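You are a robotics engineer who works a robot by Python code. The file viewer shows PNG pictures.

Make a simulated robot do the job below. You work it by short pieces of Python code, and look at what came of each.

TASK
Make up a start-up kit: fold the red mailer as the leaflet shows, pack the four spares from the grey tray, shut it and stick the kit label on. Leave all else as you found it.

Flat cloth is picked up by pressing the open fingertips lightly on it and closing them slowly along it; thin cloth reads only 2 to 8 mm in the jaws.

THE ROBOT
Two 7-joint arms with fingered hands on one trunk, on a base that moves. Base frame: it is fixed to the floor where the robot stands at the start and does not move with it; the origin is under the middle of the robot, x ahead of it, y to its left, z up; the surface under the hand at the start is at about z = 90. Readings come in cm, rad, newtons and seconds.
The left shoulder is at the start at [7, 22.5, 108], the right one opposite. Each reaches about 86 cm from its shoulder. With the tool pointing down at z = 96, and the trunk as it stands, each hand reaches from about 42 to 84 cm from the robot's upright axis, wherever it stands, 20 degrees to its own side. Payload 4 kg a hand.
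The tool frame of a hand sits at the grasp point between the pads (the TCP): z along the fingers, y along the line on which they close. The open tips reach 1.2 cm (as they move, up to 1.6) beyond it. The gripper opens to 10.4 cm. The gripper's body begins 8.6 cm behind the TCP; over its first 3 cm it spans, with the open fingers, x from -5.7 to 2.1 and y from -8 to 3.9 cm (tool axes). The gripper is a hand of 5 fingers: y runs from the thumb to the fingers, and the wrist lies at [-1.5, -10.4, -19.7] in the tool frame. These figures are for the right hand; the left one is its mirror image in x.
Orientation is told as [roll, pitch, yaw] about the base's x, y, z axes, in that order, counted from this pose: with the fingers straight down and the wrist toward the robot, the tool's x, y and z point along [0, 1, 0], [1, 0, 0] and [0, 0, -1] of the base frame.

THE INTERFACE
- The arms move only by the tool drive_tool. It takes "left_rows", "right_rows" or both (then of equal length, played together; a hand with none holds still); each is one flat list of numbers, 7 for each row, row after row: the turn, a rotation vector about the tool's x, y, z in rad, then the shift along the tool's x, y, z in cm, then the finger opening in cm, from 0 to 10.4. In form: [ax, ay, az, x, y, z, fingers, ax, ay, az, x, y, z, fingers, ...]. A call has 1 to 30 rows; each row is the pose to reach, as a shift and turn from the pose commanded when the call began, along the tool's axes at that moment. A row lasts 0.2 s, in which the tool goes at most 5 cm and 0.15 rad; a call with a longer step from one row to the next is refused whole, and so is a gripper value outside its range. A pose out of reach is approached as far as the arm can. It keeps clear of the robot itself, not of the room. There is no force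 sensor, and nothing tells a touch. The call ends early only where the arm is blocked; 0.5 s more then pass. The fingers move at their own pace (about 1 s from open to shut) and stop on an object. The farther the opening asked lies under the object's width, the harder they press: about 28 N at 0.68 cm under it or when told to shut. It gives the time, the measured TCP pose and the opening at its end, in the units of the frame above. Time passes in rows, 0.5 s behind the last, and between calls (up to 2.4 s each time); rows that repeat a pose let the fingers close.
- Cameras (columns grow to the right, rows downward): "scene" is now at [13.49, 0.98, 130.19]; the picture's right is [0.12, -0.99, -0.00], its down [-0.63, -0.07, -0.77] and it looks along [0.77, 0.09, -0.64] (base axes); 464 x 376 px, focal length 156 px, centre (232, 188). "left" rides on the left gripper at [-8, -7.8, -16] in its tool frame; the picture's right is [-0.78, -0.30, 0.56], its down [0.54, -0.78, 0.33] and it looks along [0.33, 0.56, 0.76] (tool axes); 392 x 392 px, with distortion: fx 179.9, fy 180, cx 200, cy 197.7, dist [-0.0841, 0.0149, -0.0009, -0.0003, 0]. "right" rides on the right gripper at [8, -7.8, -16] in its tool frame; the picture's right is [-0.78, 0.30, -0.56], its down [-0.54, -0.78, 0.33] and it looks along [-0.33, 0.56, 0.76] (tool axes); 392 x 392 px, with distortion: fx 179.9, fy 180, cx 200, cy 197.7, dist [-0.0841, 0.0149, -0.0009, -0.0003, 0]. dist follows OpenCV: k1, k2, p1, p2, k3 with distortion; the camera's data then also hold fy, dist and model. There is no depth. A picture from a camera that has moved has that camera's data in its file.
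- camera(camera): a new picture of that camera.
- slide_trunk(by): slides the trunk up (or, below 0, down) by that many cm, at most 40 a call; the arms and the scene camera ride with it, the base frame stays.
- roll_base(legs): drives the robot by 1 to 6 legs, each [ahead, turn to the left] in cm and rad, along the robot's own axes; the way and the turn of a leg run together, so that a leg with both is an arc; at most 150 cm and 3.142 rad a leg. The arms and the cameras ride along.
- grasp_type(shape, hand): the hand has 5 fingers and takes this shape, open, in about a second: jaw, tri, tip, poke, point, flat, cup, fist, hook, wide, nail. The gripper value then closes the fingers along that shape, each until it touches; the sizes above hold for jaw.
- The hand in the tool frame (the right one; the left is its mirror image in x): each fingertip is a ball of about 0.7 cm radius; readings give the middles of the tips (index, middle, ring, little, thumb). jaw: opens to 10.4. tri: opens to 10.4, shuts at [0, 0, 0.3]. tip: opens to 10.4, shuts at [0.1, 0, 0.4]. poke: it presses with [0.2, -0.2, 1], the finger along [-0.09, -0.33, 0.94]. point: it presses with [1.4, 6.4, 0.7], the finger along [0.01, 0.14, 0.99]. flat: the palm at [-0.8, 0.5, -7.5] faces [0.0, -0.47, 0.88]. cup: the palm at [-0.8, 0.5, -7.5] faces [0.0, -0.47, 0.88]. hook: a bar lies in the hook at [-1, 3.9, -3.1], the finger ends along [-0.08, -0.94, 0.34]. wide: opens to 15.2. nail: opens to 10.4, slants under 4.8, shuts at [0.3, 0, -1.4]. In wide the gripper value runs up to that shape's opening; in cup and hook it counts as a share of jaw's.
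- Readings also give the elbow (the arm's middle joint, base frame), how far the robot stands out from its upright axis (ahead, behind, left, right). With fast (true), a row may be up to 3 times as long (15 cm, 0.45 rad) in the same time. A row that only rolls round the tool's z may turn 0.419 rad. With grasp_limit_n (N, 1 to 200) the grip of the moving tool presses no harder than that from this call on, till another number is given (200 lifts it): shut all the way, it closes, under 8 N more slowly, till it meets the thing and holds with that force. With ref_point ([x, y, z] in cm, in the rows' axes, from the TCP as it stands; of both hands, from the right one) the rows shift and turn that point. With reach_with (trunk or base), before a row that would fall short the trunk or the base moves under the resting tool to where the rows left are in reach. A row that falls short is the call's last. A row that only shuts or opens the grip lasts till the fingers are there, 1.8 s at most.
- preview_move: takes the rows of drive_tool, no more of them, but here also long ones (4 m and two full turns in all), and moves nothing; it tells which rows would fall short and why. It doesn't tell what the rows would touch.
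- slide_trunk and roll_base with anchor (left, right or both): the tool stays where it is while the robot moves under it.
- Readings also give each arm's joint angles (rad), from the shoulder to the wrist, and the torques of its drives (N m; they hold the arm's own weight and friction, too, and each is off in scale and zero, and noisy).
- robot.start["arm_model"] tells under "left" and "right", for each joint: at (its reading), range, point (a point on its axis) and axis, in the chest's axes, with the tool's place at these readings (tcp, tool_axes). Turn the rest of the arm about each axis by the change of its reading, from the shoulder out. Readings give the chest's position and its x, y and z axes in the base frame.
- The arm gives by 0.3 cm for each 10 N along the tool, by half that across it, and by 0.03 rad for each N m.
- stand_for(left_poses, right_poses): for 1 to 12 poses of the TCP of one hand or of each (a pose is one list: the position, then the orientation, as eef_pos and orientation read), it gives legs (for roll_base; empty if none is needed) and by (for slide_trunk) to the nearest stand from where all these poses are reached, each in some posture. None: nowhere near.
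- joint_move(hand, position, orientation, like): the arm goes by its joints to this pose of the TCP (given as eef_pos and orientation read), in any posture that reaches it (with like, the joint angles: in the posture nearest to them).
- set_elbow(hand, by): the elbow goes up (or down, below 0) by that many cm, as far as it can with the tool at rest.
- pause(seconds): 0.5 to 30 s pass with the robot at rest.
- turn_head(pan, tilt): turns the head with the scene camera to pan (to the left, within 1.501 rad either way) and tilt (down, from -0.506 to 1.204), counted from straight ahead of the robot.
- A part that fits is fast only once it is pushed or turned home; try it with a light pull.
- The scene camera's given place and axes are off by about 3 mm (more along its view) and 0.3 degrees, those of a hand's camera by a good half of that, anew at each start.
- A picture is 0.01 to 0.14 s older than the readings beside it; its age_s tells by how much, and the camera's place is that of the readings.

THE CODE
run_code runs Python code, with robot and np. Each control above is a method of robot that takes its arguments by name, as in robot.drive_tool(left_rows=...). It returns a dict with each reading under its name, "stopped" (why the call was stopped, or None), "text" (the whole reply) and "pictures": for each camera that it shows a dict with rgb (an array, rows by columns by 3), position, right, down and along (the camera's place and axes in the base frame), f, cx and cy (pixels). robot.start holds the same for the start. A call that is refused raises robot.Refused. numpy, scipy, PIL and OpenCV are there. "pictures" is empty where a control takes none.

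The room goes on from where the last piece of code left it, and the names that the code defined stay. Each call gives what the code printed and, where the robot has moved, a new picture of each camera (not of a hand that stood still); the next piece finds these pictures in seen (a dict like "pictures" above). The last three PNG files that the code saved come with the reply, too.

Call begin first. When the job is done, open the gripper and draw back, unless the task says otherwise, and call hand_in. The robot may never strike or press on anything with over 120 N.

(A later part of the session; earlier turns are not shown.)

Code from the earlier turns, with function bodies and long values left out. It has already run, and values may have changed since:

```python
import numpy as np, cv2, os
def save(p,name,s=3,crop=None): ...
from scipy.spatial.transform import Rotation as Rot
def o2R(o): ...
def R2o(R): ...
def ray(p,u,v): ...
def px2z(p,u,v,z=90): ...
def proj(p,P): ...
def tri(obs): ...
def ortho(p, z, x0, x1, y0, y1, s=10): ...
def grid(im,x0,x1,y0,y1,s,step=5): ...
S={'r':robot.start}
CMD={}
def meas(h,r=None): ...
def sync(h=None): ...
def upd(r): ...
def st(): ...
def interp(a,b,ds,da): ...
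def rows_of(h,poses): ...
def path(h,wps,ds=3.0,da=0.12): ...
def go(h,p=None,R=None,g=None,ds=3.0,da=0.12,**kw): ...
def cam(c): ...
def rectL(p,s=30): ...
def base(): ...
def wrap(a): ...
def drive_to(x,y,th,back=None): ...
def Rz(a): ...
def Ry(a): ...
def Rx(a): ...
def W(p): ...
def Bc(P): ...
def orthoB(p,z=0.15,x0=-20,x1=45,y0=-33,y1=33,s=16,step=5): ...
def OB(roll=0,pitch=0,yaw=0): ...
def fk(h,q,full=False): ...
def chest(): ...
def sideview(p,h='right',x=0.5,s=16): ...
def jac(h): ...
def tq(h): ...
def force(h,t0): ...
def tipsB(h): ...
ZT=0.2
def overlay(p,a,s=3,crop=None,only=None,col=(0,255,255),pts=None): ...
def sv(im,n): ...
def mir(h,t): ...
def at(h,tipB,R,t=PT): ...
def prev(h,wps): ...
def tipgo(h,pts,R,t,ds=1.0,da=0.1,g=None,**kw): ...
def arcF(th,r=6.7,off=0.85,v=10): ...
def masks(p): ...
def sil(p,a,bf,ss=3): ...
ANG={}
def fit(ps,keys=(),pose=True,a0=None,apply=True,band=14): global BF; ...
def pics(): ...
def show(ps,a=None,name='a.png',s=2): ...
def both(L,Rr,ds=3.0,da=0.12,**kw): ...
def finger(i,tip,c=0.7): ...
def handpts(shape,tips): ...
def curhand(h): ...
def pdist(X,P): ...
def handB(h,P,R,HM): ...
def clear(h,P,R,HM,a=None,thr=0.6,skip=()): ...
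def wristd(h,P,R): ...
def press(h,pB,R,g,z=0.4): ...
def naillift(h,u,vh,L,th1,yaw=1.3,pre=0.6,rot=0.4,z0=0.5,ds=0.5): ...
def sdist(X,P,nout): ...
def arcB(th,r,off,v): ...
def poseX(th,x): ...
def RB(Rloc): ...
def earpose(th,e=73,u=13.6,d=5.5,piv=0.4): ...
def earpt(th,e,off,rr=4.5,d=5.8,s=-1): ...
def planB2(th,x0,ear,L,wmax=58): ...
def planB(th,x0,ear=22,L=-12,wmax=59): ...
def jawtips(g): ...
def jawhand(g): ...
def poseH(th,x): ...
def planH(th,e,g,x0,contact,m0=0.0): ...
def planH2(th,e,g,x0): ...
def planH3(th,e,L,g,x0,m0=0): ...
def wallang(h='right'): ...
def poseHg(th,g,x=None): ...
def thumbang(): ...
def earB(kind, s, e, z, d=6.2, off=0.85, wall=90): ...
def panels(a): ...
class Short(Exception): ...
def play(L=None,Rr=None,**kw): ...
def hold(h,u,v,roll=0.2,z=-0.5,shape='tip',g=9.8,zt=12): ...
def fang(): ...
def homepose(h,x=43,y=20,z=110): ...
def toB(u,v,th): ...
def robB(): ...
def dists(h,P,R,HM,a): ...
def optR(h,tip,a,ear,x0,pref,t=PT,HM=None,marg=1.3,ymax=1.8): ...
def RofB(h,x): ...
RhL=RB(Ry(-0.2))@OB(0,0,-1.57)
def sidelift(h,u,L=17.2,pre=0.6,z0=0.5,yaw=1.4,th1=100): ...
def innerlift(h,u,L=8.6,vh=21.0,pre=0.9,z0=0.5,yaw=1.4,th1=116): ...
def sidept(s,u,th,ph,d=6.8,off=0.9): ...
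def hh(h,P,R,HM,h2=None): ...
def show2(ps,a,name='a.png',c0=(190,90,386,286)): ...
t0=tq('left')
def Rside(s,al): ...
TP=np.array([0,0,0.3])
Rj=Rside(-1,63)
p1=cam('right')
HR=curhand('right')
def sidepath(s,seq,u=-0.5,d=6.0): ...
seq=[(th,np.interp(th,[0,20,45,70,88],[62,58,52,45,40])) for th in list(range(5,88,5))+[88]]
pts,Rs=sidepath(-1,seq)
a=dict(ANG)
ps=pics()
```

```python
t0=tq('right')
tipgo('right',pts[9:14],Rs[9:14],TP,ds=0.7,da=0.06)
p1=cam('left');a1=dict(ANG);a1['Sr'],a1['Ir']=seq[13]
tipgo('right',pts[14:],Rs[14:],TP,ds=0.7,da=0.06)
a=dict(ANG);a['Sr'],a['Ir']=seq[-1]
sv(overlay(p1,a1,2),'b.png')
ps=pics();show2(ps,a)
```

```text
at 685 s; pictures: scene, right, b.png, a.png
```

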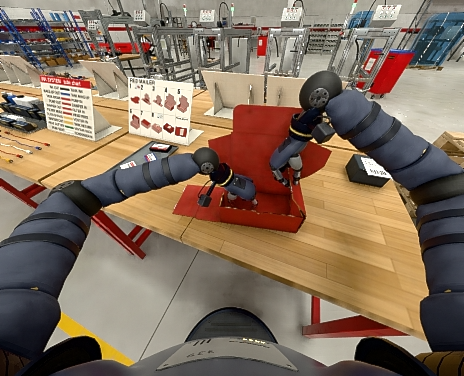

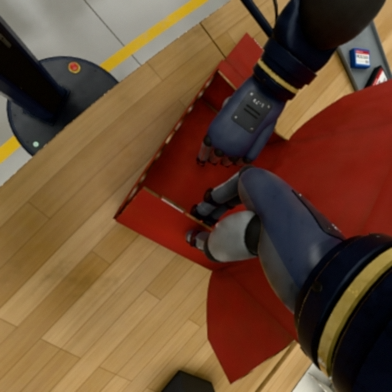

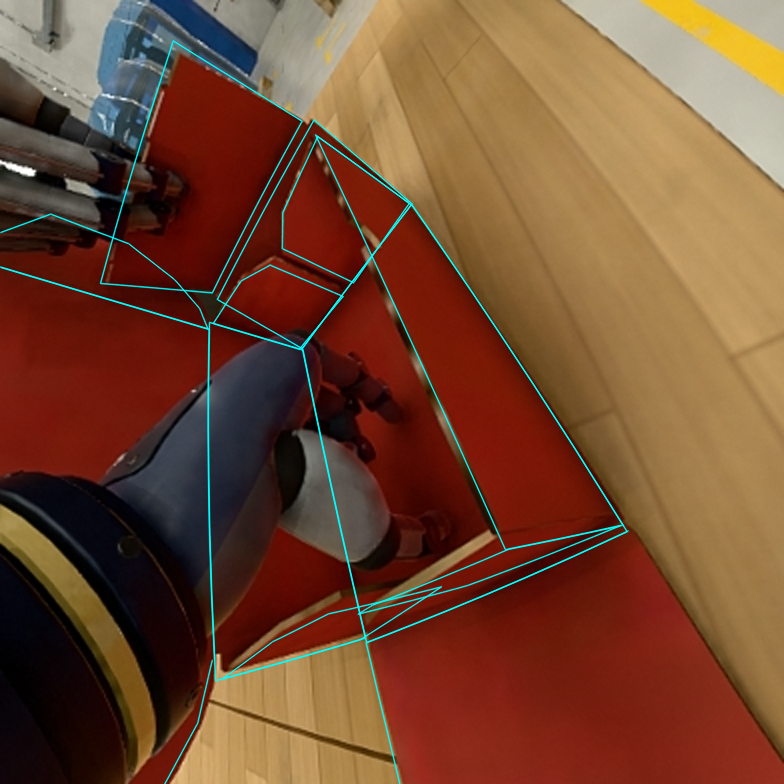

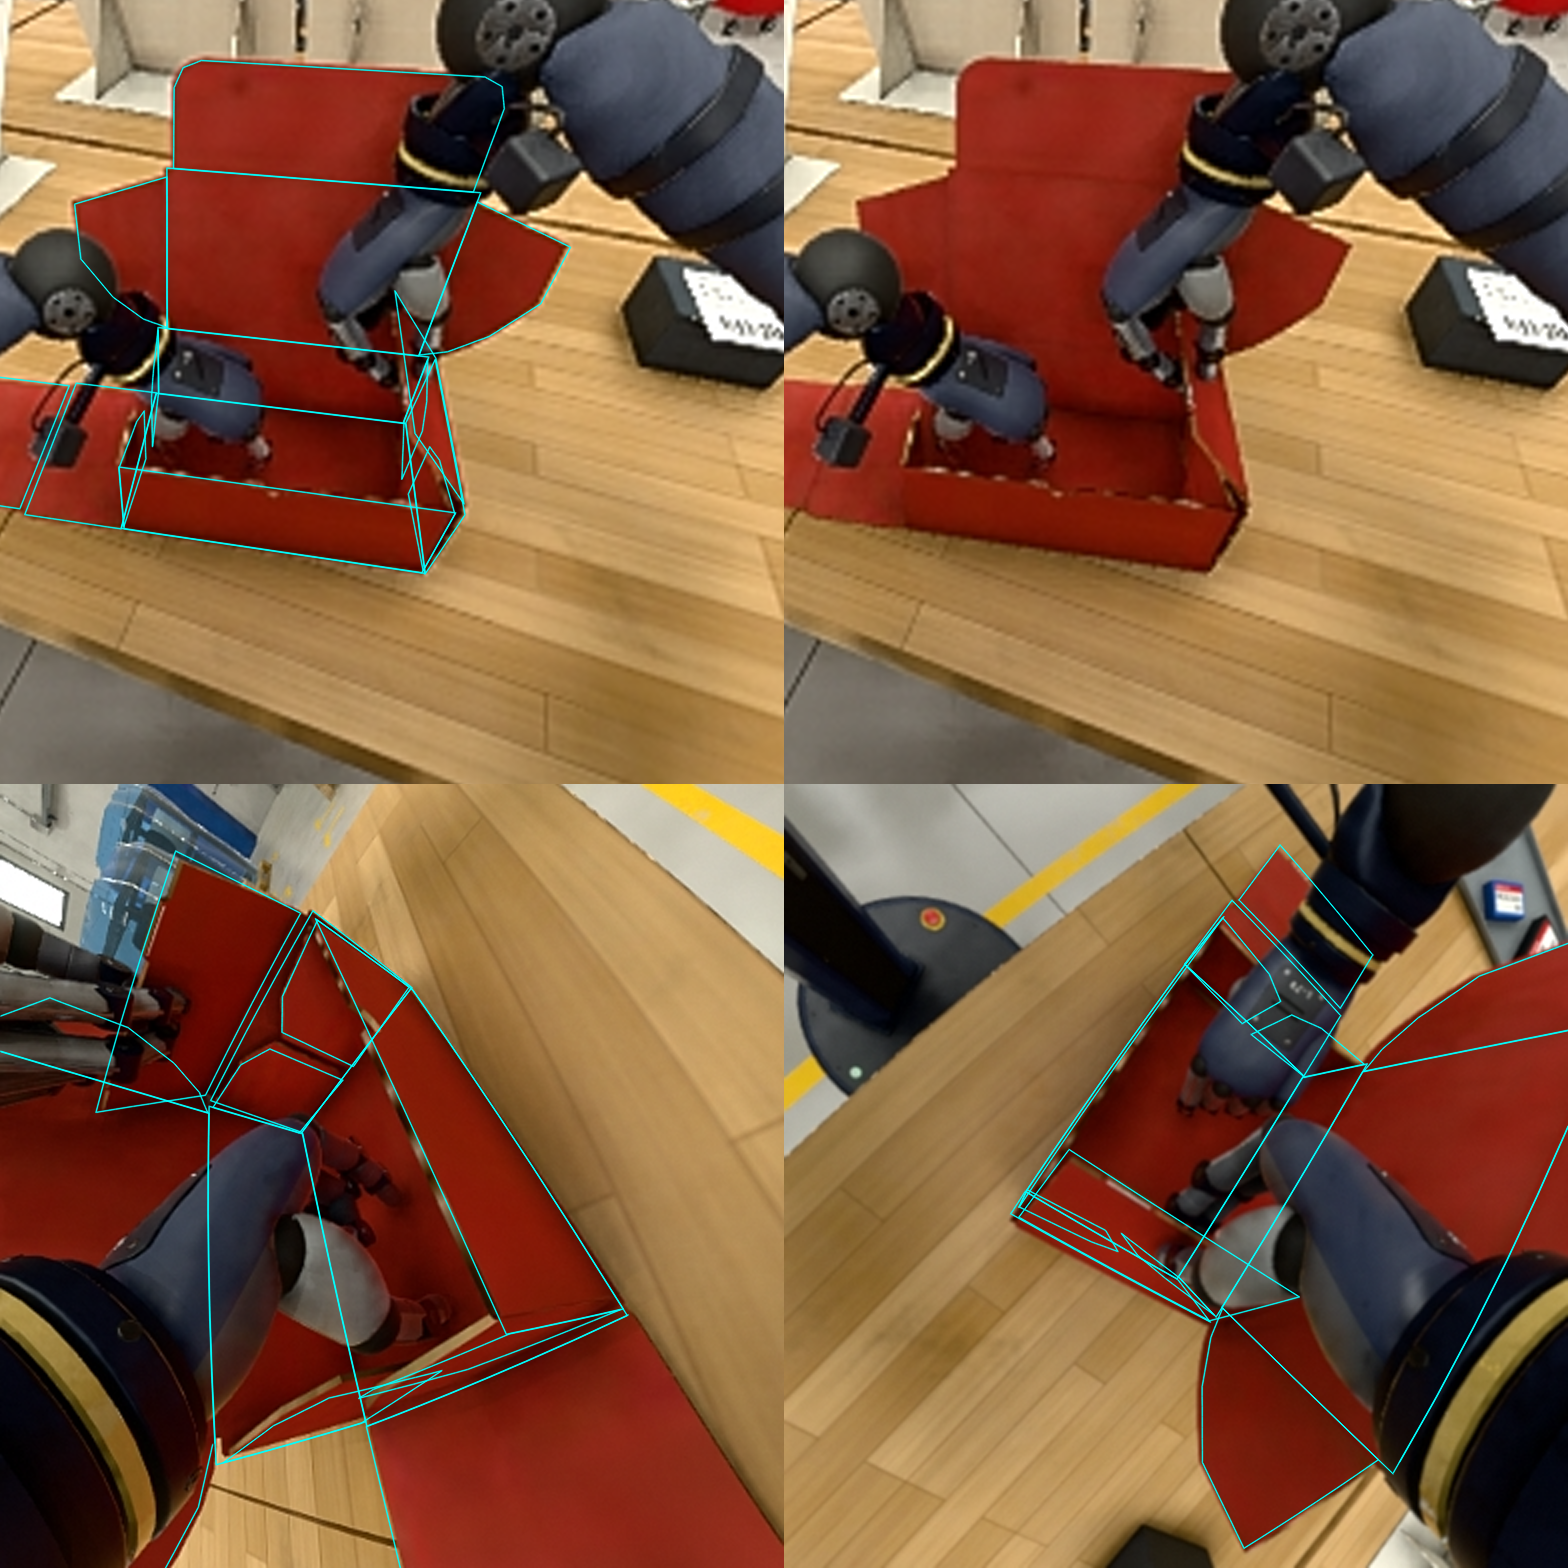

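```python
p2,R2=sidepath(-1,[(91,42),(93,44)])
tipgo('right',p2,R2,TP,ds=0.4,da=0.06)
pA=pics();a=dict(ANG);a['Sr'],a['Ir']=91,45
show2(pA,a,'b.png')
p2,R2=sidepath(-1,[(85,44),(75,45),(65,46),(60,47)])
tipgo('right',p2,R2,TP,ds=1,da=0.1)
go('right',g=4.5)
tipgo('right',[sidept(-1,-0.5,60,47,d=12,off=0),[-3,-20,22]],[R2[-1],OB(0,-0.3,1.5)],TP,ds=1.5)
ANG['Sr'],ANG['Ir']=57,48
ps=pics();show2(ps,ANG)
```

```text
at 694 s; pictures: scene, right, b.png, a.png
```

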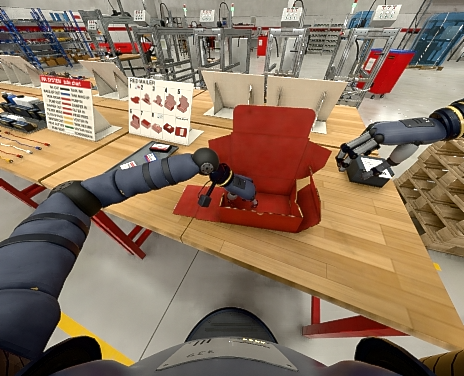

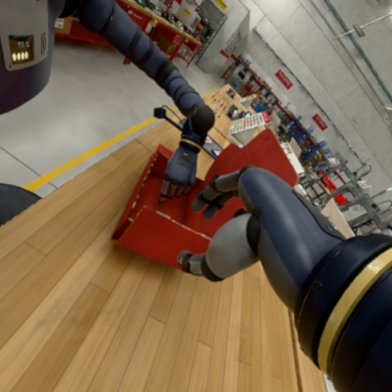

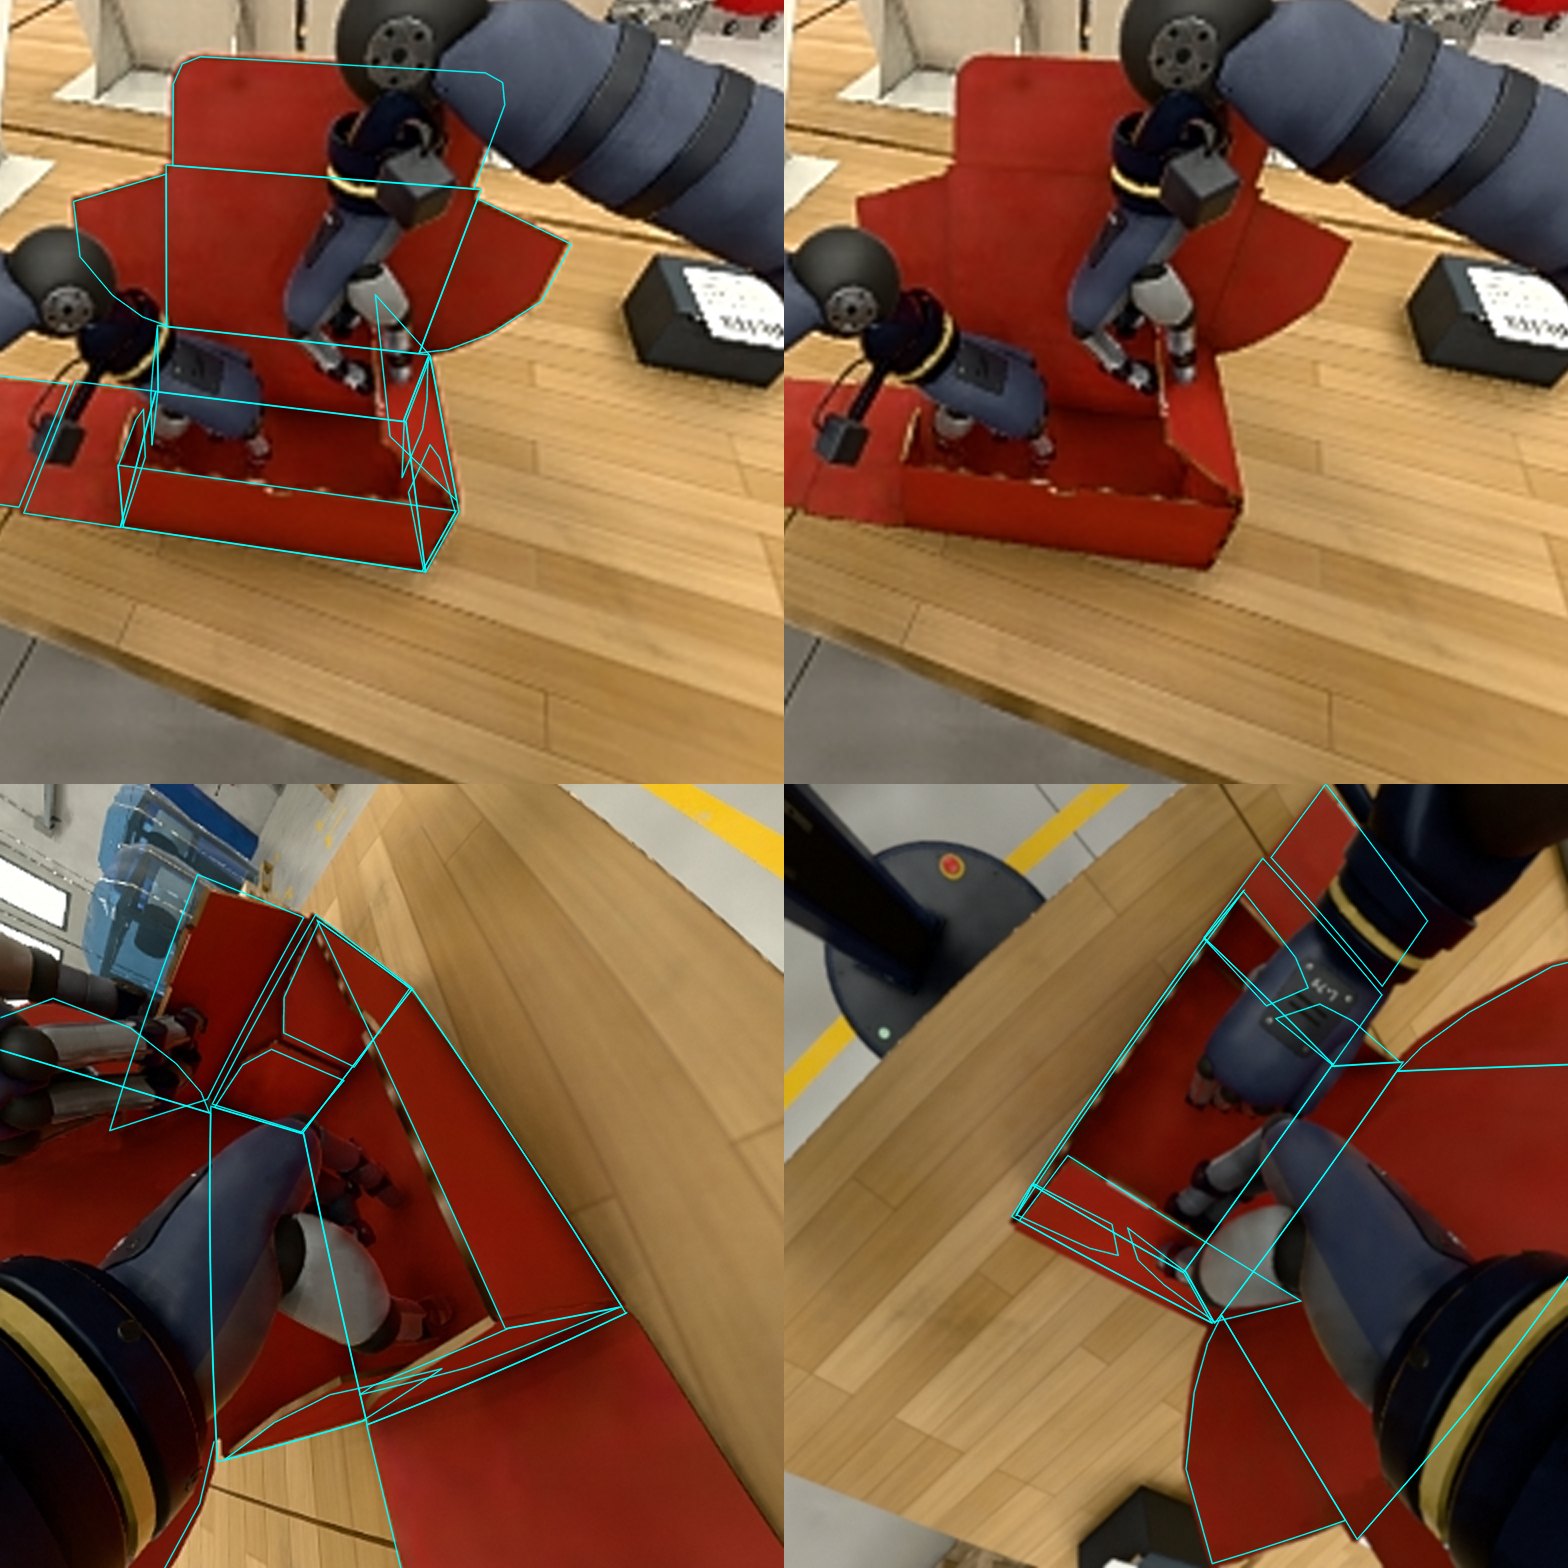

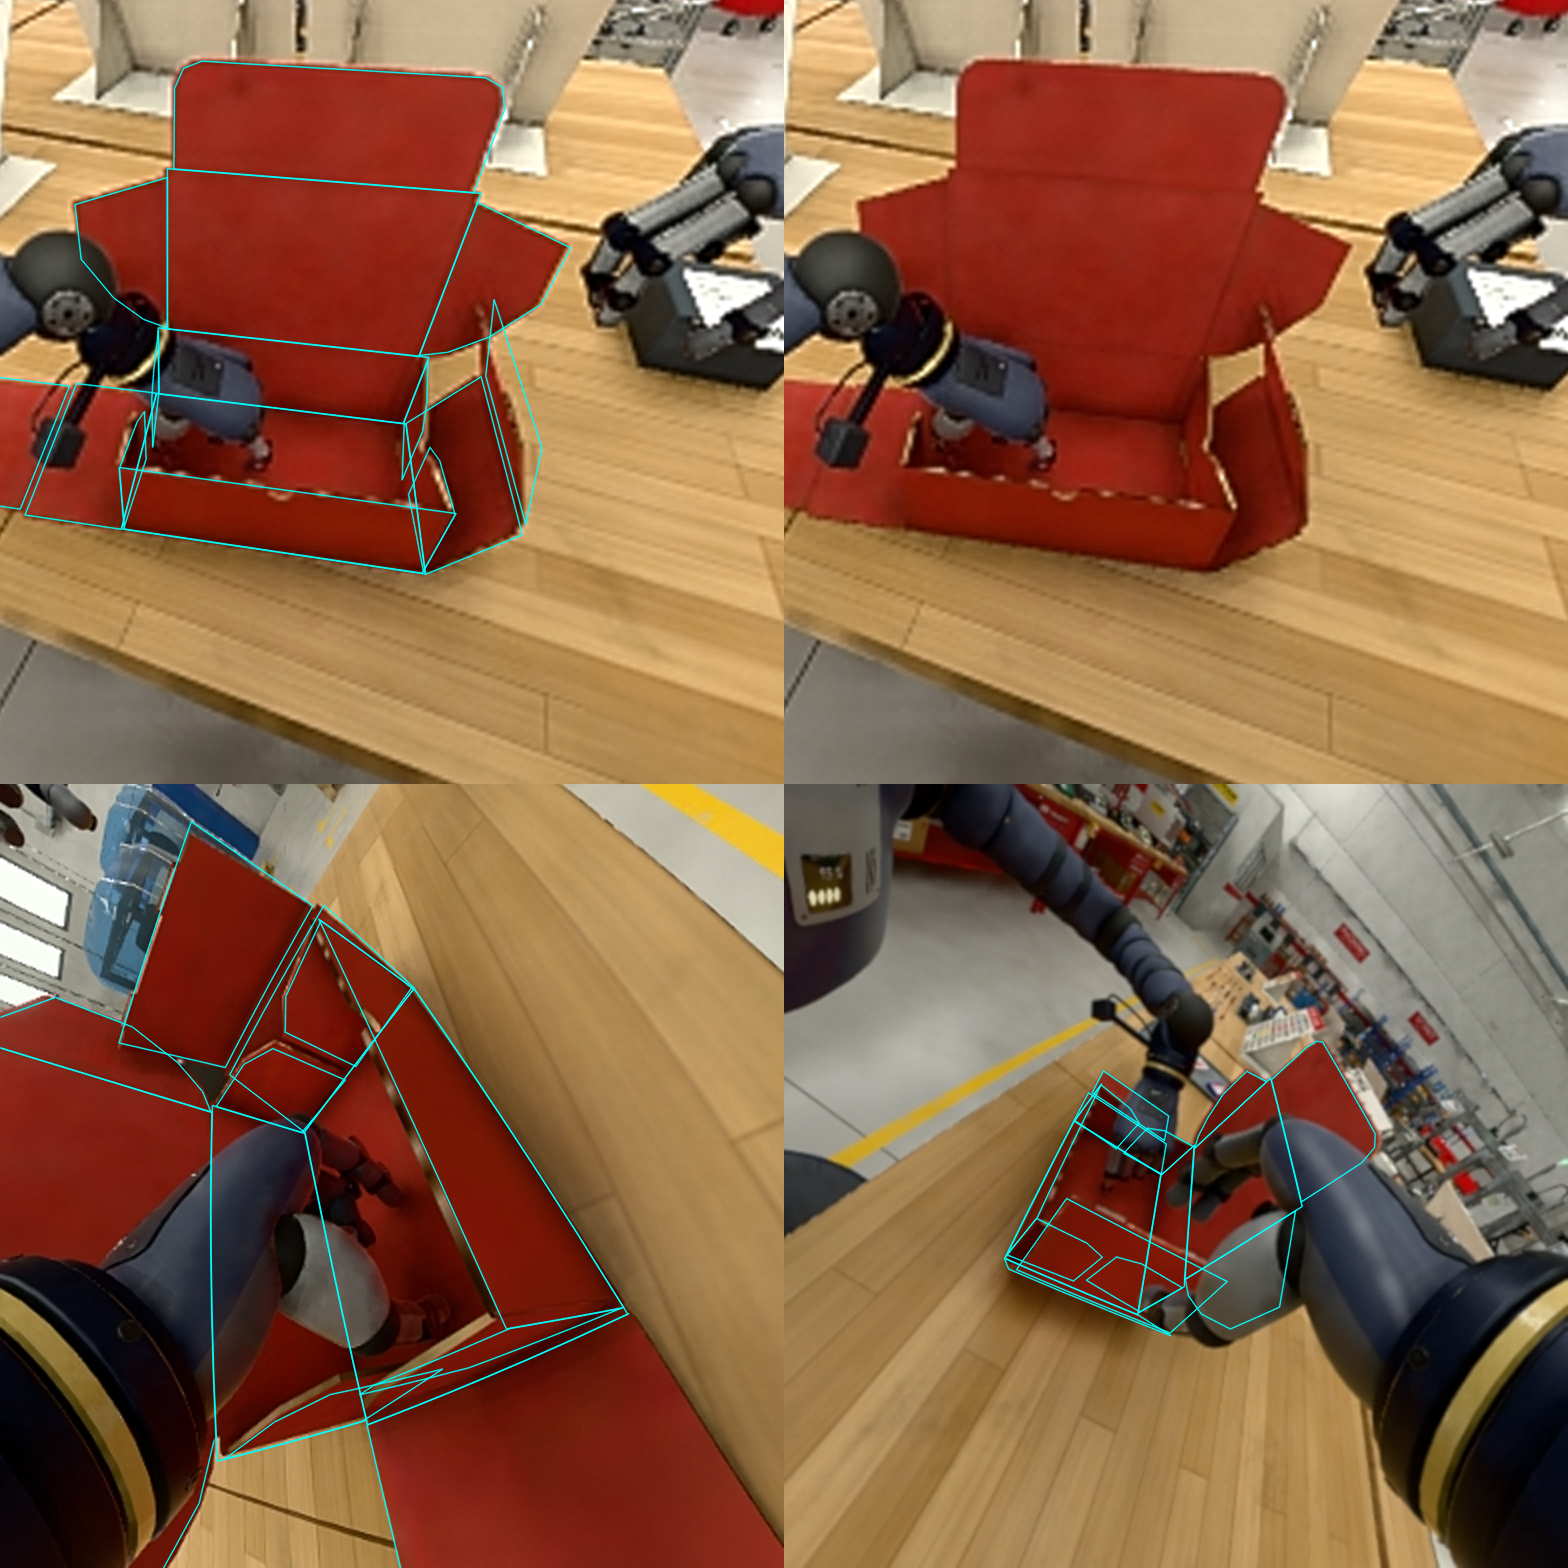

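```python
ANG['Sr'],ANG['Ir']=57,55
upd(robot.grasp_type(shape='jaw',hand='right'));sync('right');go('right',g=10.4)
def rollpose(s,u,th,ph,d,dT=None,p=None,g=None,tout=0.85):
    h='left' if s==1 else 'right'
    F=sidept(s,u,th,ph,d=d,off=0.85)
    if dT is not None:
        t=np.radians(th);T=np.array([u,s*(12.3+dT*np.cos(t)+tout*np.sin(t)),ZT+dT*np.sin(t)-tout*np.cos(t)])
        dv=T-F;p=np.arctan2(-dv[2],s*dv[1]);g=(np.linalg.norm(dv)-1.33)/1.005
    R=OB(0,-p,-s*1.57);gg=max(g,0)
    tip=jawtips(gg)[:2].mean(0);tip[0]=0
    if g<0: tip[1]+=g/2
    return W(F)-R@tip,R,gg,p
ROLL=[(57,45,5.5,None,0.85,10.4),(57,58,5.5,None,0.85,10.4),(58,70,5.5,None,0.85,10.4),(59,82,5.5,None,0.85,9.5),(60,95,5.4,None,0.83,7.5),
      (62,100,5.3,6.6,None,None),(70,102,5.2,6.2,None,None),(79,104,5.1,5.8,None,None),(88,106,5.0,5.4,None,None),(90,118,5.0,5.0,None,None),(90,132,5.0,4.6,None,None),(90,146,4.9,4.3,None,None),(90,158,4.9,4.1,None,None),(90,168,4.8,3.9,None,None),(90,176,4.8,3.85,None,None),(90,181,4.8,3.8,None,None)]
for th,ph,d,dT,p,g in ROLL:
    P,Rq,gg,pp=rollpose(-1,-0.9,th,ph,d,dT,p,g);a=dict(ANG);a['Sr']=th;a['Ir']=max(ph,55);HM=jawhand(gg)
    print(th,ph,np.round(Bc(P),1),'g',round(gg,1),'p',round(pp,2),wristd('right',P,Rq),clear('right',P,Rq,HM,a,thr=1.0),hh('right',P,Rq,HM))
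print(S['r']['right_fingertips'],np.round(jawtips(10.4),2).tolist())
```

```text
57 45 [ -0.9 -20.8   9.2] g 10.4 p 0.85 45.6 Ir/midD:1 other midD/palm:16.9
57 58 [ -0.9 -19.5   9. ] g 10.4 p 0.85 45.0 Ir/midD:-0 Ir/idxD:0.1 Ir/ringD:0.4 other midD/palm:15.5
58 70 [ -0.9 -18.2   8.6] g 10.4 p 0.85 44.5 Ir/midD:0 Ir/idxD:0.1 Ir/ringD:0.5 other midD/palm:14.1
59 82 [ -0.9 -16.6   8.3] g 9.5 p 0.85 43.9 Ir/midD:0 Ir/idxD:0.1 Ir/ringD:0.5 other midD/palm:12.8
60 95 [ -0.9 -15.    8.1] g 7.5 p 0.83 43.1 Ir/midD:0.1 Ir/idxD:0.1 Ir/ringD:0.4 other idxD/palm:11.7
62 100 [ -0.9 -13.9   8.4] g 5.6 p 0.79 42.4 Ir/idxD:0 Sr/thD:0.1 Ir/midD:0.1 Ir/ringD:0.4 Sr/thM:0.7 other idxD/palm:11.1
70 102 [ -0.9 -12.7   8.2] g 5.6 p 0.69 41.3 Ir/idxD:0 Sr/thD:0.1 Ir/midD:0.1 Ir/ringD:0.4 Sr/thM:0.7 other midM/palm:9.6
79 104 [ -0.9 -11.5   7.9] g 5.6 p 0.57 40.2 Ir/idxD:0 Sr/thD:0.1 Ir/midD:0.1 Ir/ringD:0.4 Sr/thM:0.8 other midM/palm:7.8
88 106 [ -0.9 -10.3   7.4] g 5.6 p 0.45 39.4 Ir/idxD:0 Sr/thD:0.1 Ir/midD:0.1 Ir/ringD:0.4 EFr/thD:0.9 Sr/thM:0.9 other midM/palm:6.2
90 118 [ -0.9 -10.2   6.6] g 5.2 p 0.33 38.9 Ir/idxD:0 Sr/thD:0.1 Ir/midD:0.1 Ir/ringD:0.3 EFr/thD:0.7 Sr/thM:0.8 other midM/palm:5.7
90 132 [ -0.9 -10.4   5.8] g 4.5 p 0.23 38.7 Ir/idxD:-0 Sr/thD:0.1 Ir/midD:0.1 Ir/ringD:0.3 Sr/thM:0.6 EFr/thD:0.7 other midM/idxP:5.6
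90 146 [ -0.9 -10.8   5.2] g 3.6 p 0.14 38.5 Ir/idxD:0 Sr/thD:0.1 Ir/midD:0.1 Ir/ringD:0.3 Sr/thM:0.6 EFr/thD:0.7 other midP/palm:5.8
90 158 [ -0.9 -11.1   4.7] g 2.7 p 0.05 38.4 Ir/idxD:0 Sr/thD:0.1 Ir/ringD:0.2 Ir/midD:0.2 Sr/thM:0.6 EFr/thD:0.7 other midP/idxP:5.8
90 168 [ -0.9 -11.5   4.4] g 1.9 p 0.01 38.4 Ir/idxD:0 Sr/thD:0.1 Ir/ringD:0.2 Ir/midD:0.2 EBr/ringD:0.6 Sr/thM:0.6 EFr/thD:0.7 other midP/idxP:6.1
90 176 [ -0.9 -11.8   4.3] g 1.3 p -0.06 38.3 EBr/ringD:0 EBr/midD:0.1 Sr/thD:0.1 Ir/idxD:0.1 Ir/ringD:0.2 Ir/midD:0.2 EFr/idxD:0.4 other midP/idxP:6.1
90 181 [ -0.9 -12.    4.2] g 0.9 p -0.1 38.3 EBr/ringD:-0.4 EBr/midD:-0.2 EFr/idxD:-0.1 Sr/thD:0 Ir/idxD:-0 Ir/midD:0.1 Ir/ringD:0.1 other midP/idxP:6.4
[[0.6, 5.86, 0.3], [-1.16, 5.9, 0.38], [-2.79, 5.91, -0.01], [-4.2, 5.48, -1.77], [-0.03, -6.04, 0.06]] [[0.64, 5.82, 0.31], [-1.13, 5.92, 0.43], [-2.74, 5.88, -0.02], [-4.38, 6.2, -1.86], [0.0, -5.91, 0.21]]
at 695 s; pictures: scene, right
```

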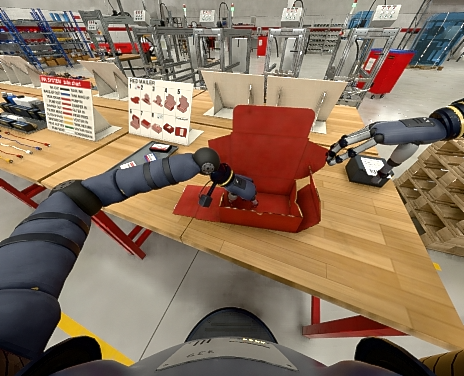

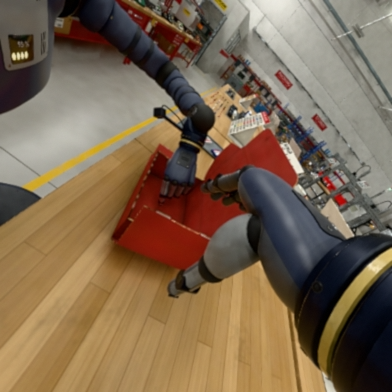

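```python
def quant(Q,g0,step=0.35):
    g=g0
    for i,q in enumerate(Q):
        if abs(q[2]-g)>=step: g=q[2]
        q[2]=g
    return Q
def rollrun(s,u,items,ds=0.5,da=0.05,**kw):
    h='left' if s==1 else 'right'
    wp=[rollpose(s,u,*it)[:3] for it in items];Q=[];cur=CMD[h]
    for P,Rq,g in wp:
        n=int(max(np.linalg.norm(P-cur[0])/ds,np.linalg.norm(Rot.from_matrix(cur[1].T@Rq).as_rotvec())/da,abs(g-cur[2])/0.8,1)+0.999)
        rv=Rot.from_matrix(cur[1].T@Rq).as_rotvec()
        for k in range(1,n+1): Q.append([cur[0]+(P-cur[0])*k/n,cur[1]@Rot.from_rotvec(rv*k/n).as_matrix(),cur[2]+(g-cur[2])*k/n])
        cur=[P,Rq,g]
    Q=quant(Q,CMD[h][2])
    return play(Q,None,**kw) if h=='left' else play(None,Q,**kw)
P,Rq,g,p=rollpose(-1,-0.9,*ROLL[0])
go('right',W([-2,-28,18]),Rq);go('right',W([-0.9,-25,10.5]));go('right',P,ds=1.5,grasp_limit_n=30)
rollrun(-1,-0.9,ROLL[1:6])
print(S['r']['right_width'],np.round(tipsB('right'),1).tolist())
a=dict(ANG);a['Sr'],a['Ir']=62,100
ps=pics();show2(ps,a)
```

```text
STOPPED: stopped in row 3 (right hand): the arm was blocked; the commanded pose is now the measured one
TEXT: stopped in row 3 (right hand): the arm was blocked; the commanded pose is now the measured one
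right err [-0.4  -2.    4.53] 0.018
Traceback (most recent call last):
  File "code105", line 18, in <module>
    go('right',W([-2,-28,18]),Rq);go('right',W([-0.9,-25,10.5]));go('right',P,ds=1.5,grasp_limit_n=30)
                                  ~~^^^^^^^^^^^^^^^^^^^^^^^^^^^^
  File "code3", line 57, in go
    return play(Q,None,**kw) if h=='left' else play(None,Q,**kw)
                                               ~~~~^^^^^^^^^^^^^
Short: time: 699.8
left_eef_pos: [60.04, 23.97, 91.44]
left_orientation: [0.223, -0.006, -1.585]
left_width: 5.75
left_shape: tip
left_fingertips: [[-0.01, 3.48, 0.39], [0.85, -0.43, -4.72], [2.56, -0.68, -5.55], [3.73, -0.78, -6.13], [0.23, -3.68, 0.23]]
left_joint angles: [1.33, 0.473, -1.363, 1.812, 1.496, -1.038, -0.534]
left_joint torques: [13.57, 0.22, 6.15, 0.56, 0.18, 0.55, -0.12]
left_elbow: [43.23, 61.74, 107.15]
right_eef_pos: [58.65, -8.13, 105.03]
right_orientation: [-0.009, -0.833, 1.559]
right_width: 9.86
right_shape: jaw
right_fingertips: [[0.6, 5.86, 0.3], [-1.16, 5.9, 0.38], [-2.79,
at 700 s; pictures: scene, right
```

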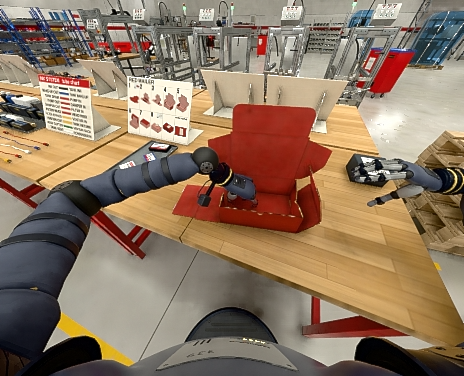

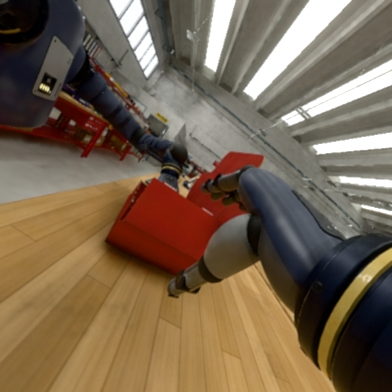

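```python
st();print(S['r']['right_joint torques']);print(S['r']['text'][-500:])
upd(robot.turn_head(pan=-0.7,tilt=0.8));p=cam('scene');sv(cv2.resize(p['rgb'],None,fx=3,fy=3,interpolation=cv2.INTER_CUBIC),'a.png')
P,Rq=meas('right');print('wrist',P+Rq@np.array([-1.5,-10.4,-19.7]))
print(robot.start['arm_model']['right'])
```

```text
left [60.04, 23.97, 91.44] [0.223, -0.006, -1.585] w 5.75 tip q [1.33, 0.473, -1.363, 1.812, 1.496, -1.038, -0.534] el [43.23, 61.74, 107.15]
right [58.65, -8.13, 105.03] [-0.009, -0.833, 1.559] w 9.86 jaw q [0.166, 1.016, 0.342, 1.6, 2.457, -1.611, -1.108] el [31.65, -27.49, 97.79]
t 699.8 base [12.69, 20.87, 0.156] chest [12.32, 20.9, 113.75]
[6.76, 12.33, 5.86, 2.69, 1.31, 0.35, 0.2]
2.69, 1.31, 0.35, 0.2]
right_elbow: [31.65, -27.49, 97.79]
right joints allow a turn about the tool's z of: [4.538, -0.873]
trunk travel left (down, up): [-63.3, 30.7]
robot x, y, heading: [12.69, 20.87, 0.156]
stands out: [51.7, 27.0, 42.5, 61.9]
chest position: [12.32, 20.9, 113.75]
chest axes: [[0.9883, 0.1525, 0.0002], [-0.1525, 0.9883, -0.0006], [-0.0003, 0.0006, 1.0]]
head pan, tilt: [0.0, 0.798]
stopped in row 3 (right hand): the arm was blocked; the commanded pose is now the measured one
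wrist [ 59.70449501 -29.77759859 110.60352093]
{'at': [-0.21607, 2.35201, 0.64874, 1.64462, 2.05408, -1.2041, 0.53512], 'range': [[-1.15192, 2.96706], [-0.40143, 2.56563], [-2.56563, 2.56563], [0.03491, 2.51327], [-2.86234, 2.86234], [-2.00713, 2.00713], [-3.00197, 3.00197]], 'point': [[6.98, -15.5, 0.01], [6.98, -22.5, 0.01], [8.47, -29.53, 6.82], [13.7, -45.08, 23.2], [22.63, -41.7, 26.56], [40.69, -31.66, 30.71], [44.0, -31.65, 26.32]], 'axis': [[0.0, -1.0, 0.0], [-0.9768, 0.0, 0.2142], [0.1508, -0.7101, 0.6878], [-0.4689, 0.5611, 0.6821], [0.8568, 0.4766, 0.1969], [0.408, -0.86, 0.3067], [0.6016, 0.0006, -0.7988]], 'slides': [False, False, False, False, False, False, False], 'tcp': [51.13, -30.14, 10.99], 'tool_axes': [[-0.0007, 1.0, 0.0002], [1.0, 0.0007, -0.0002], [-0.0002, 0.0002, -1.0]]}
at 701 s; pictures: scene, left, a.png
```

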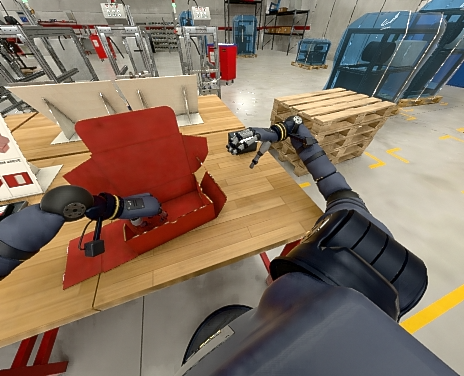

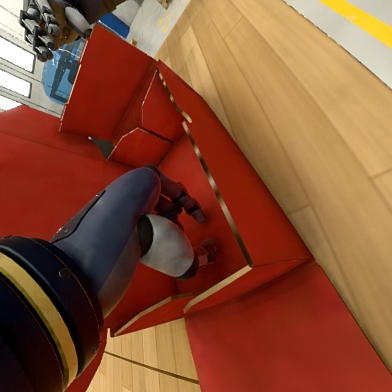

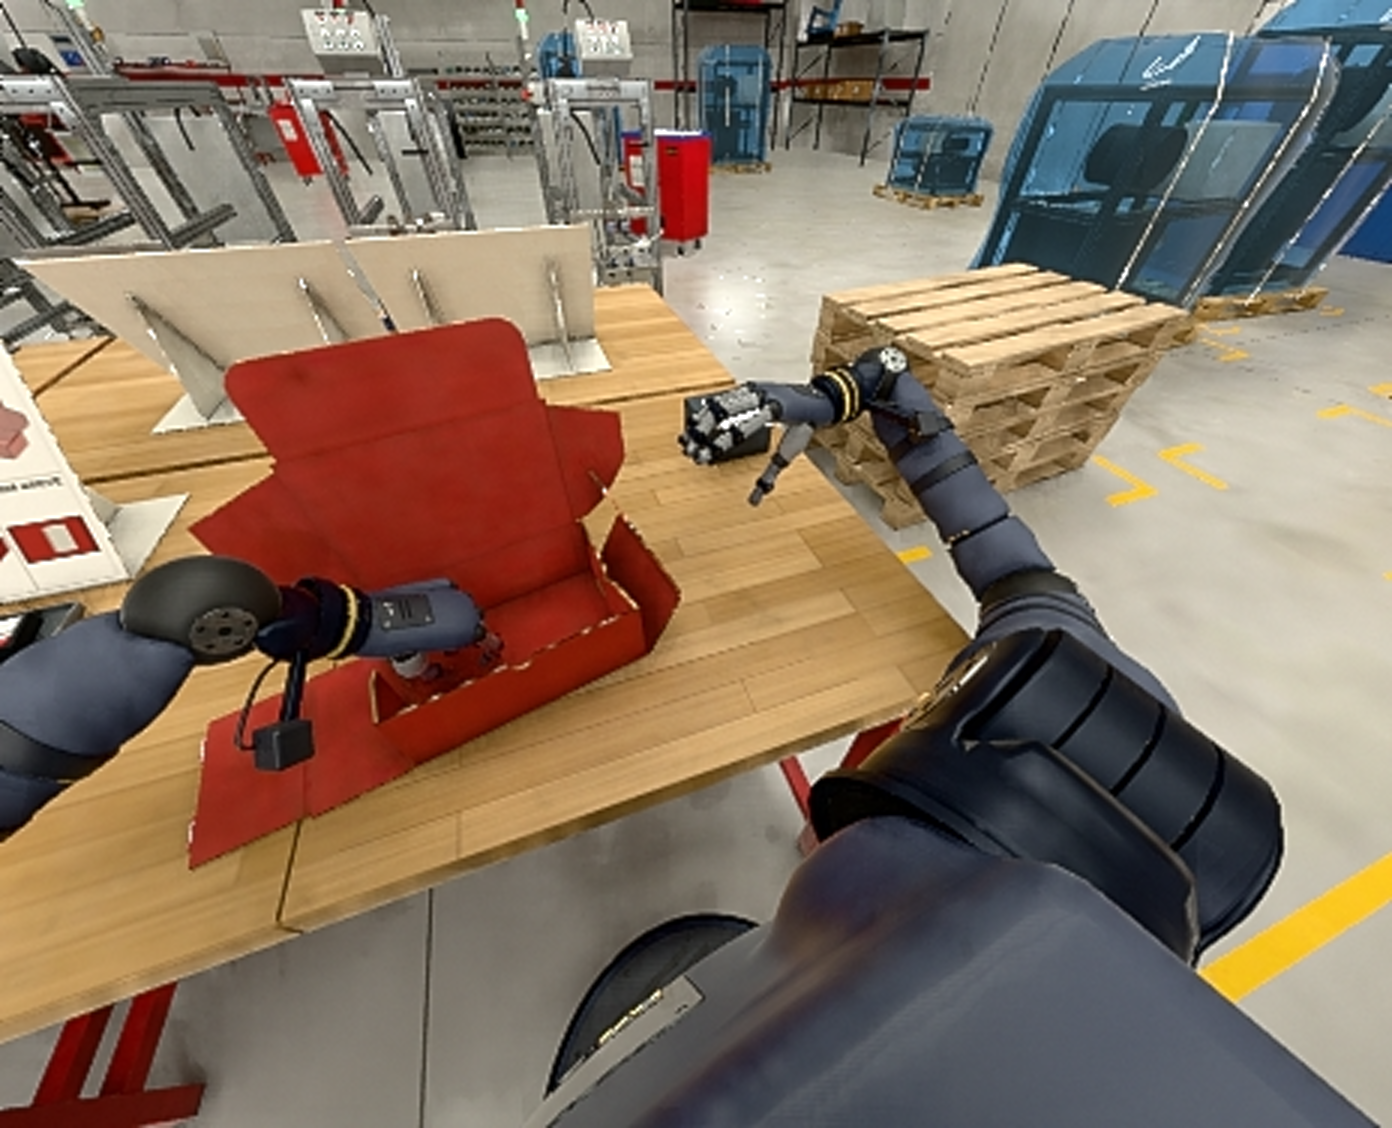

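```python
upd(robot.turn_head(pan=0.0,tilt=0.8))
r=upd(robot.set_elbow(hand='right',by=16));sync('right');st();print(r['text'][-300:])
P,Rq,g,p=rollpose(-1,-0.9,*ROLL[0])
r=robot.preview_move(right_rows=rows_of('right',[[P,Rq,10.4]]));print(r['text']);print([k for k in r])
```

```text
left [60.06, 23.8, 91.52] [0.223, -0.004, -1.587] w 5.95 tip q [1.326, 0.473, -1.367, 1.812, 1.491, -1.035, -0.534] el [43.21, 61.94, 107.3]
right [58.59, -8.12, 105.08] [-0.007, -0.836, 1.557] w 9.86 jaw q [-0.124, 1.381, 0.215, 1.6, 2.848, -1.421, -1.466] el [28.63, -32.17, 108.37]
t 704.0 base [12.68, 20.87, 0.156] chest [12.31, 20.71, 114.08]
 arm can: row 1
trunk travel left (down, up): [-63.3, 30.7]
robot x, y, heading: [12.68, 20.87, 0.156]
stands out: [51.7, 27.0, 42.3, 62.5]
chest position: [12.31, 20.71, 114.08]
chest axes: [[0.9883, 0.1523, 0.0002], [-0.1523, 0.9883, 0.0004], [-0.0002, -0.0004, 1.0]]
head pan, tilt: [0.002, 0.799]
every row is in reach
right fingertips at the last pose, as now bent (base frame): [[58.3, 2.2, 103.6], [60.0, 2.2, 103.6], [61.7, 1.9, 103.8], [63.1, 0.3, 104.6], [58.8, -5.9, 94.8]]
['stopped', 'text', 'every row is in reach', 'right fingertips at the last pose, as now bent (base frame)', 'pictures']
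at 704 s; pictures: scene, left
```

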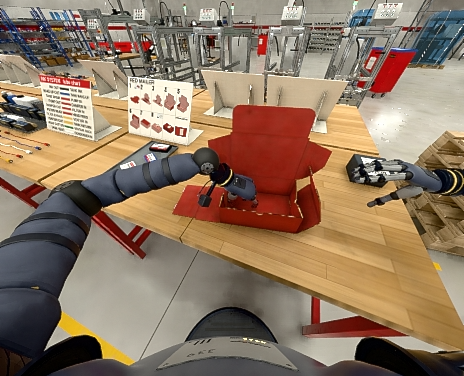

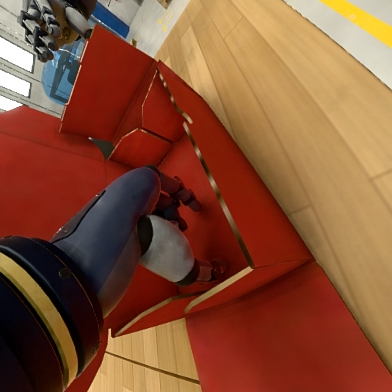

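```python
go('right',W([-2,-27,17]),OB(0,-0.5,1.5),da=0.06);print('elbow',S['r']['right_elbow'])
go('left',W([-0.5,5.2,3.0]),ds=1.5);sync()
upd(robot.slide_trunk(by=10,anchor='both'));sync();st()
go('left',W([-0.5,5.2,2.2]),RhL);t0=tq('left');go('left',W([-0.5,5.2,-0.2]),ds=0.7)
print(np.round(force('left',t0),1),np.round(tipsB('left')[[0,4]],1).tolist())
_play=play
class Elbow(Exception): pass
def play(L=None,Rr=None,chunk=30,**kw):
    n=max(len(L or []),len(Rr or []))
    if L: L=L+[L[-1]]*(n-len(L))
    if Rr: Rr=Rr+[Rr[-1]]*(n-len(Rr))
    for i in range(0,n,chunk):
        r=_play(L[i:i+chunk] if L else None,Rr[i:i+chunk] if Rr else None,**kw)
        for h in ('left','right'):
            z=r[h+'_elbow'][2]
            if z<103: print('LOW ELBOW',h,r[h+'_elbow'])
            if z<100.5: raise Elbow(h)
    return r
ROLL=[(57,42,6.0,None,0.62,9),(57,58,6.0,None,0.62,9),(58,70,6.0,None,0.62,9),(59,82,6.1,None,0.62,9),(60,95,6.2,None,0.62,8),
      (62,104,6.2,7.1,None,None),(70,104,5.8,6.6,None,None),(79,105,5.4,6.0,None,None),(88,106,5.0,5.4,None,None)]+ROLL[9:]
for th,ph,d,dT,p,g in ROLL[:10]:
    P,Rq,gg,pp=rollpose(-1,-0.9,th,ph,d,dT,p,g);a=dict(ANG);a['Sr']=th;a['Ir']=max(ph,55);HM=jawhand(gg)
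    print(th,ph,np.round(Bc(P),1),'g',round(gg,1),'p',round(pp,2),wristd('right',P,Rq),clear('right',P,Rq,HM,a,thr=1.0))
P,Rq,g,p=rollpose(-1,-0.9,*ROLL[0])
go('right',W([-1.5,-26,14]),Rq,9,da=0.06,ds=1.5);print('elbow',S['r']['right_elbow'],S['r']['right_joint angles'])
```

```text
elbow [28.63, -32.5, 109.73]
left err [-0.07 -0.05  1.94] 0.024
left [59.75, 23.87, 94.78] [0.221, -0.006, -1.586] w 5.47 tip q [1.223, 0.475, -1.435, 1.778, 1.405, -0.937, -0.583] el [42.07, 61.45, 113.74]
right [57.73, -8.13, 107.02] [-0.002, -0.5, 1.483] w 9.86 jaw q [-0.286, 1.304, 0.387, 1.758, 2.428, -1.337, -1.311] el [27.08, -31.94, 115.94]
t 709.3 base [12.68, 20.87, 0.156] chest [12.48, 20.83, 123.91]
left err [ 0.05 -0.1   1.69] 0.017
[-2.4  1.4 26.7] [[-0.3, 1.7, 1.3], [-0.3, 8.8, 1.3]]
57 42 [ -0.9 -21.3  11.2] g 9 p 0.62 45.6 
57 58 [ -0.9 -19.6  10.9] g 9 p 0.62 44.9 Ir/midD:0 Ir/idxD:0.1 Ir/ringD:0.4 Ir/midM:0.8
58 70 [ -0.9 -18.1  10.5] g 9 p 0.62 44.4 Ir/midD:0 Ir/idxD:0.1 Ir/ringD:0.4
59 82 [ -0.9 -16.7   9.8] g 9 p 0.62 44.1 Ir/midD:0 Ir/idxD:0.1 Ir/ringD:0.5
60 95 [ -0.9 -15.1   9. ] g 8 p 0.62 43.7 Ir/midD:0.1 Ir/idxD:0.1 Ir/ringD:0.5
62 104 [ -0.9 -13.5   8.6] g 6.2 p 0.62 43.4 Ir/idxD:0 Sr/thD:0.1 Ir/midD:0.1 Ir/ringD:0.4 Sr/thM:0.5 Ir/thD:0.6 Ir/thM:0.7
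70 104 [ -0.9 -12.4   8.4] g 6.0 p 0.57 42.6 Ir/idxD:0 Sr/thD:0.1 Ir/midD:0.1 Ir/ringD:0.4 Sr/thM:0.5 Ir/thM:0.9 Ir/thD:0.9
79 105 [ -0.9 -11.3   8. ] g 5.7 p 0.51 41.9 Ir/idxD:0 Sr/thD:0.1 Ir/midD:0.1 Ir/ringD:0.4 Sr/thM:0.7
88 106 [ -0.9 -10.3   7.4] g 5.6 p 0.45 41.3 Ir/idxD:0 Sr/thD:0.1 Ir/midD:0.1 Ir/ringD:0.4 EFr/thD:0.9 Sr/thM:0.9
90 118 [ -0.9 -10.2   6.6] g 5.2 p 0.33 40.6 Ir/idxD:0 Sr/thD:0.1 Ir/midD:0.1 Ir/ringD:0.3 EFr/thD:0.7 Sr/thM:0.8
elbow [28.86, -30.85, 113.0] [-0.035, 1.23, 0.087, 1.634, 2.478, -1.408, -1.443]
at 713 s; pictures: scene, right, left
```

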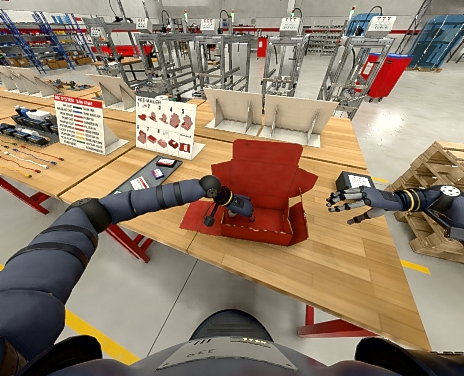

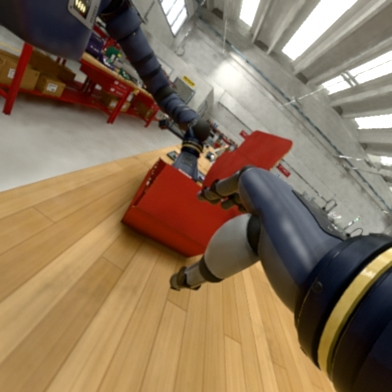

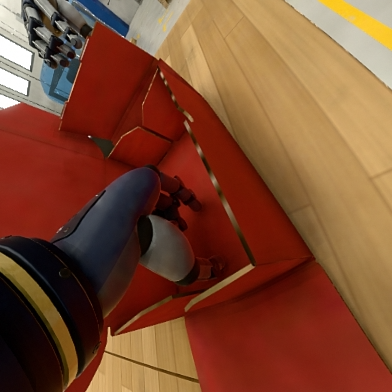

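```python
go('right',P,ds=1.5,grasp_limit_n=30);print('elbow',S['r']['right_elbow'])
rollrun(-1,-0.9,ROLL[1:6])
print(S['r']['right_width'],np.round(tipsB('right'),1).tolist(),'elbow',S['r']['right_elbow'])
a=dict(ANG);a['Sr'],a['Ir']=62,104
ps=pics()
def show2(ps,a,name='a.png',c=None,s=6):
    uv=proj(ps[0],W([[0,0,8] if c is None else c]))[0];w=int(784/s/2);x,y=int(uv[0]),int(uv[1]);c0=(x-w,y-w,x+w,y+w)
    top=[cv2.resize(overlay(ps[0],aa,s,c0),(784,784)) for aa in (a,None)]
    sv(np.vstack([np.hstack(top),np.hstack([overlay(p,a,2) for p in ps[1:3]])]),name)
show2(ps,a,c=[0,-8,8])
```

```text
elbow [30.16, -29.48, 109.87]
6.14 [[-1.6, -9.8, 10.6], [0.1, -9.9, 10.6], [1.6, -10.2, 10.9], [3.2, -10.7, 11.8], [-1.1, -16.3, 6.2]] elbow [32.12, -26.59, 106.72]
at 720 s; pictures: scene, right, a.png
```

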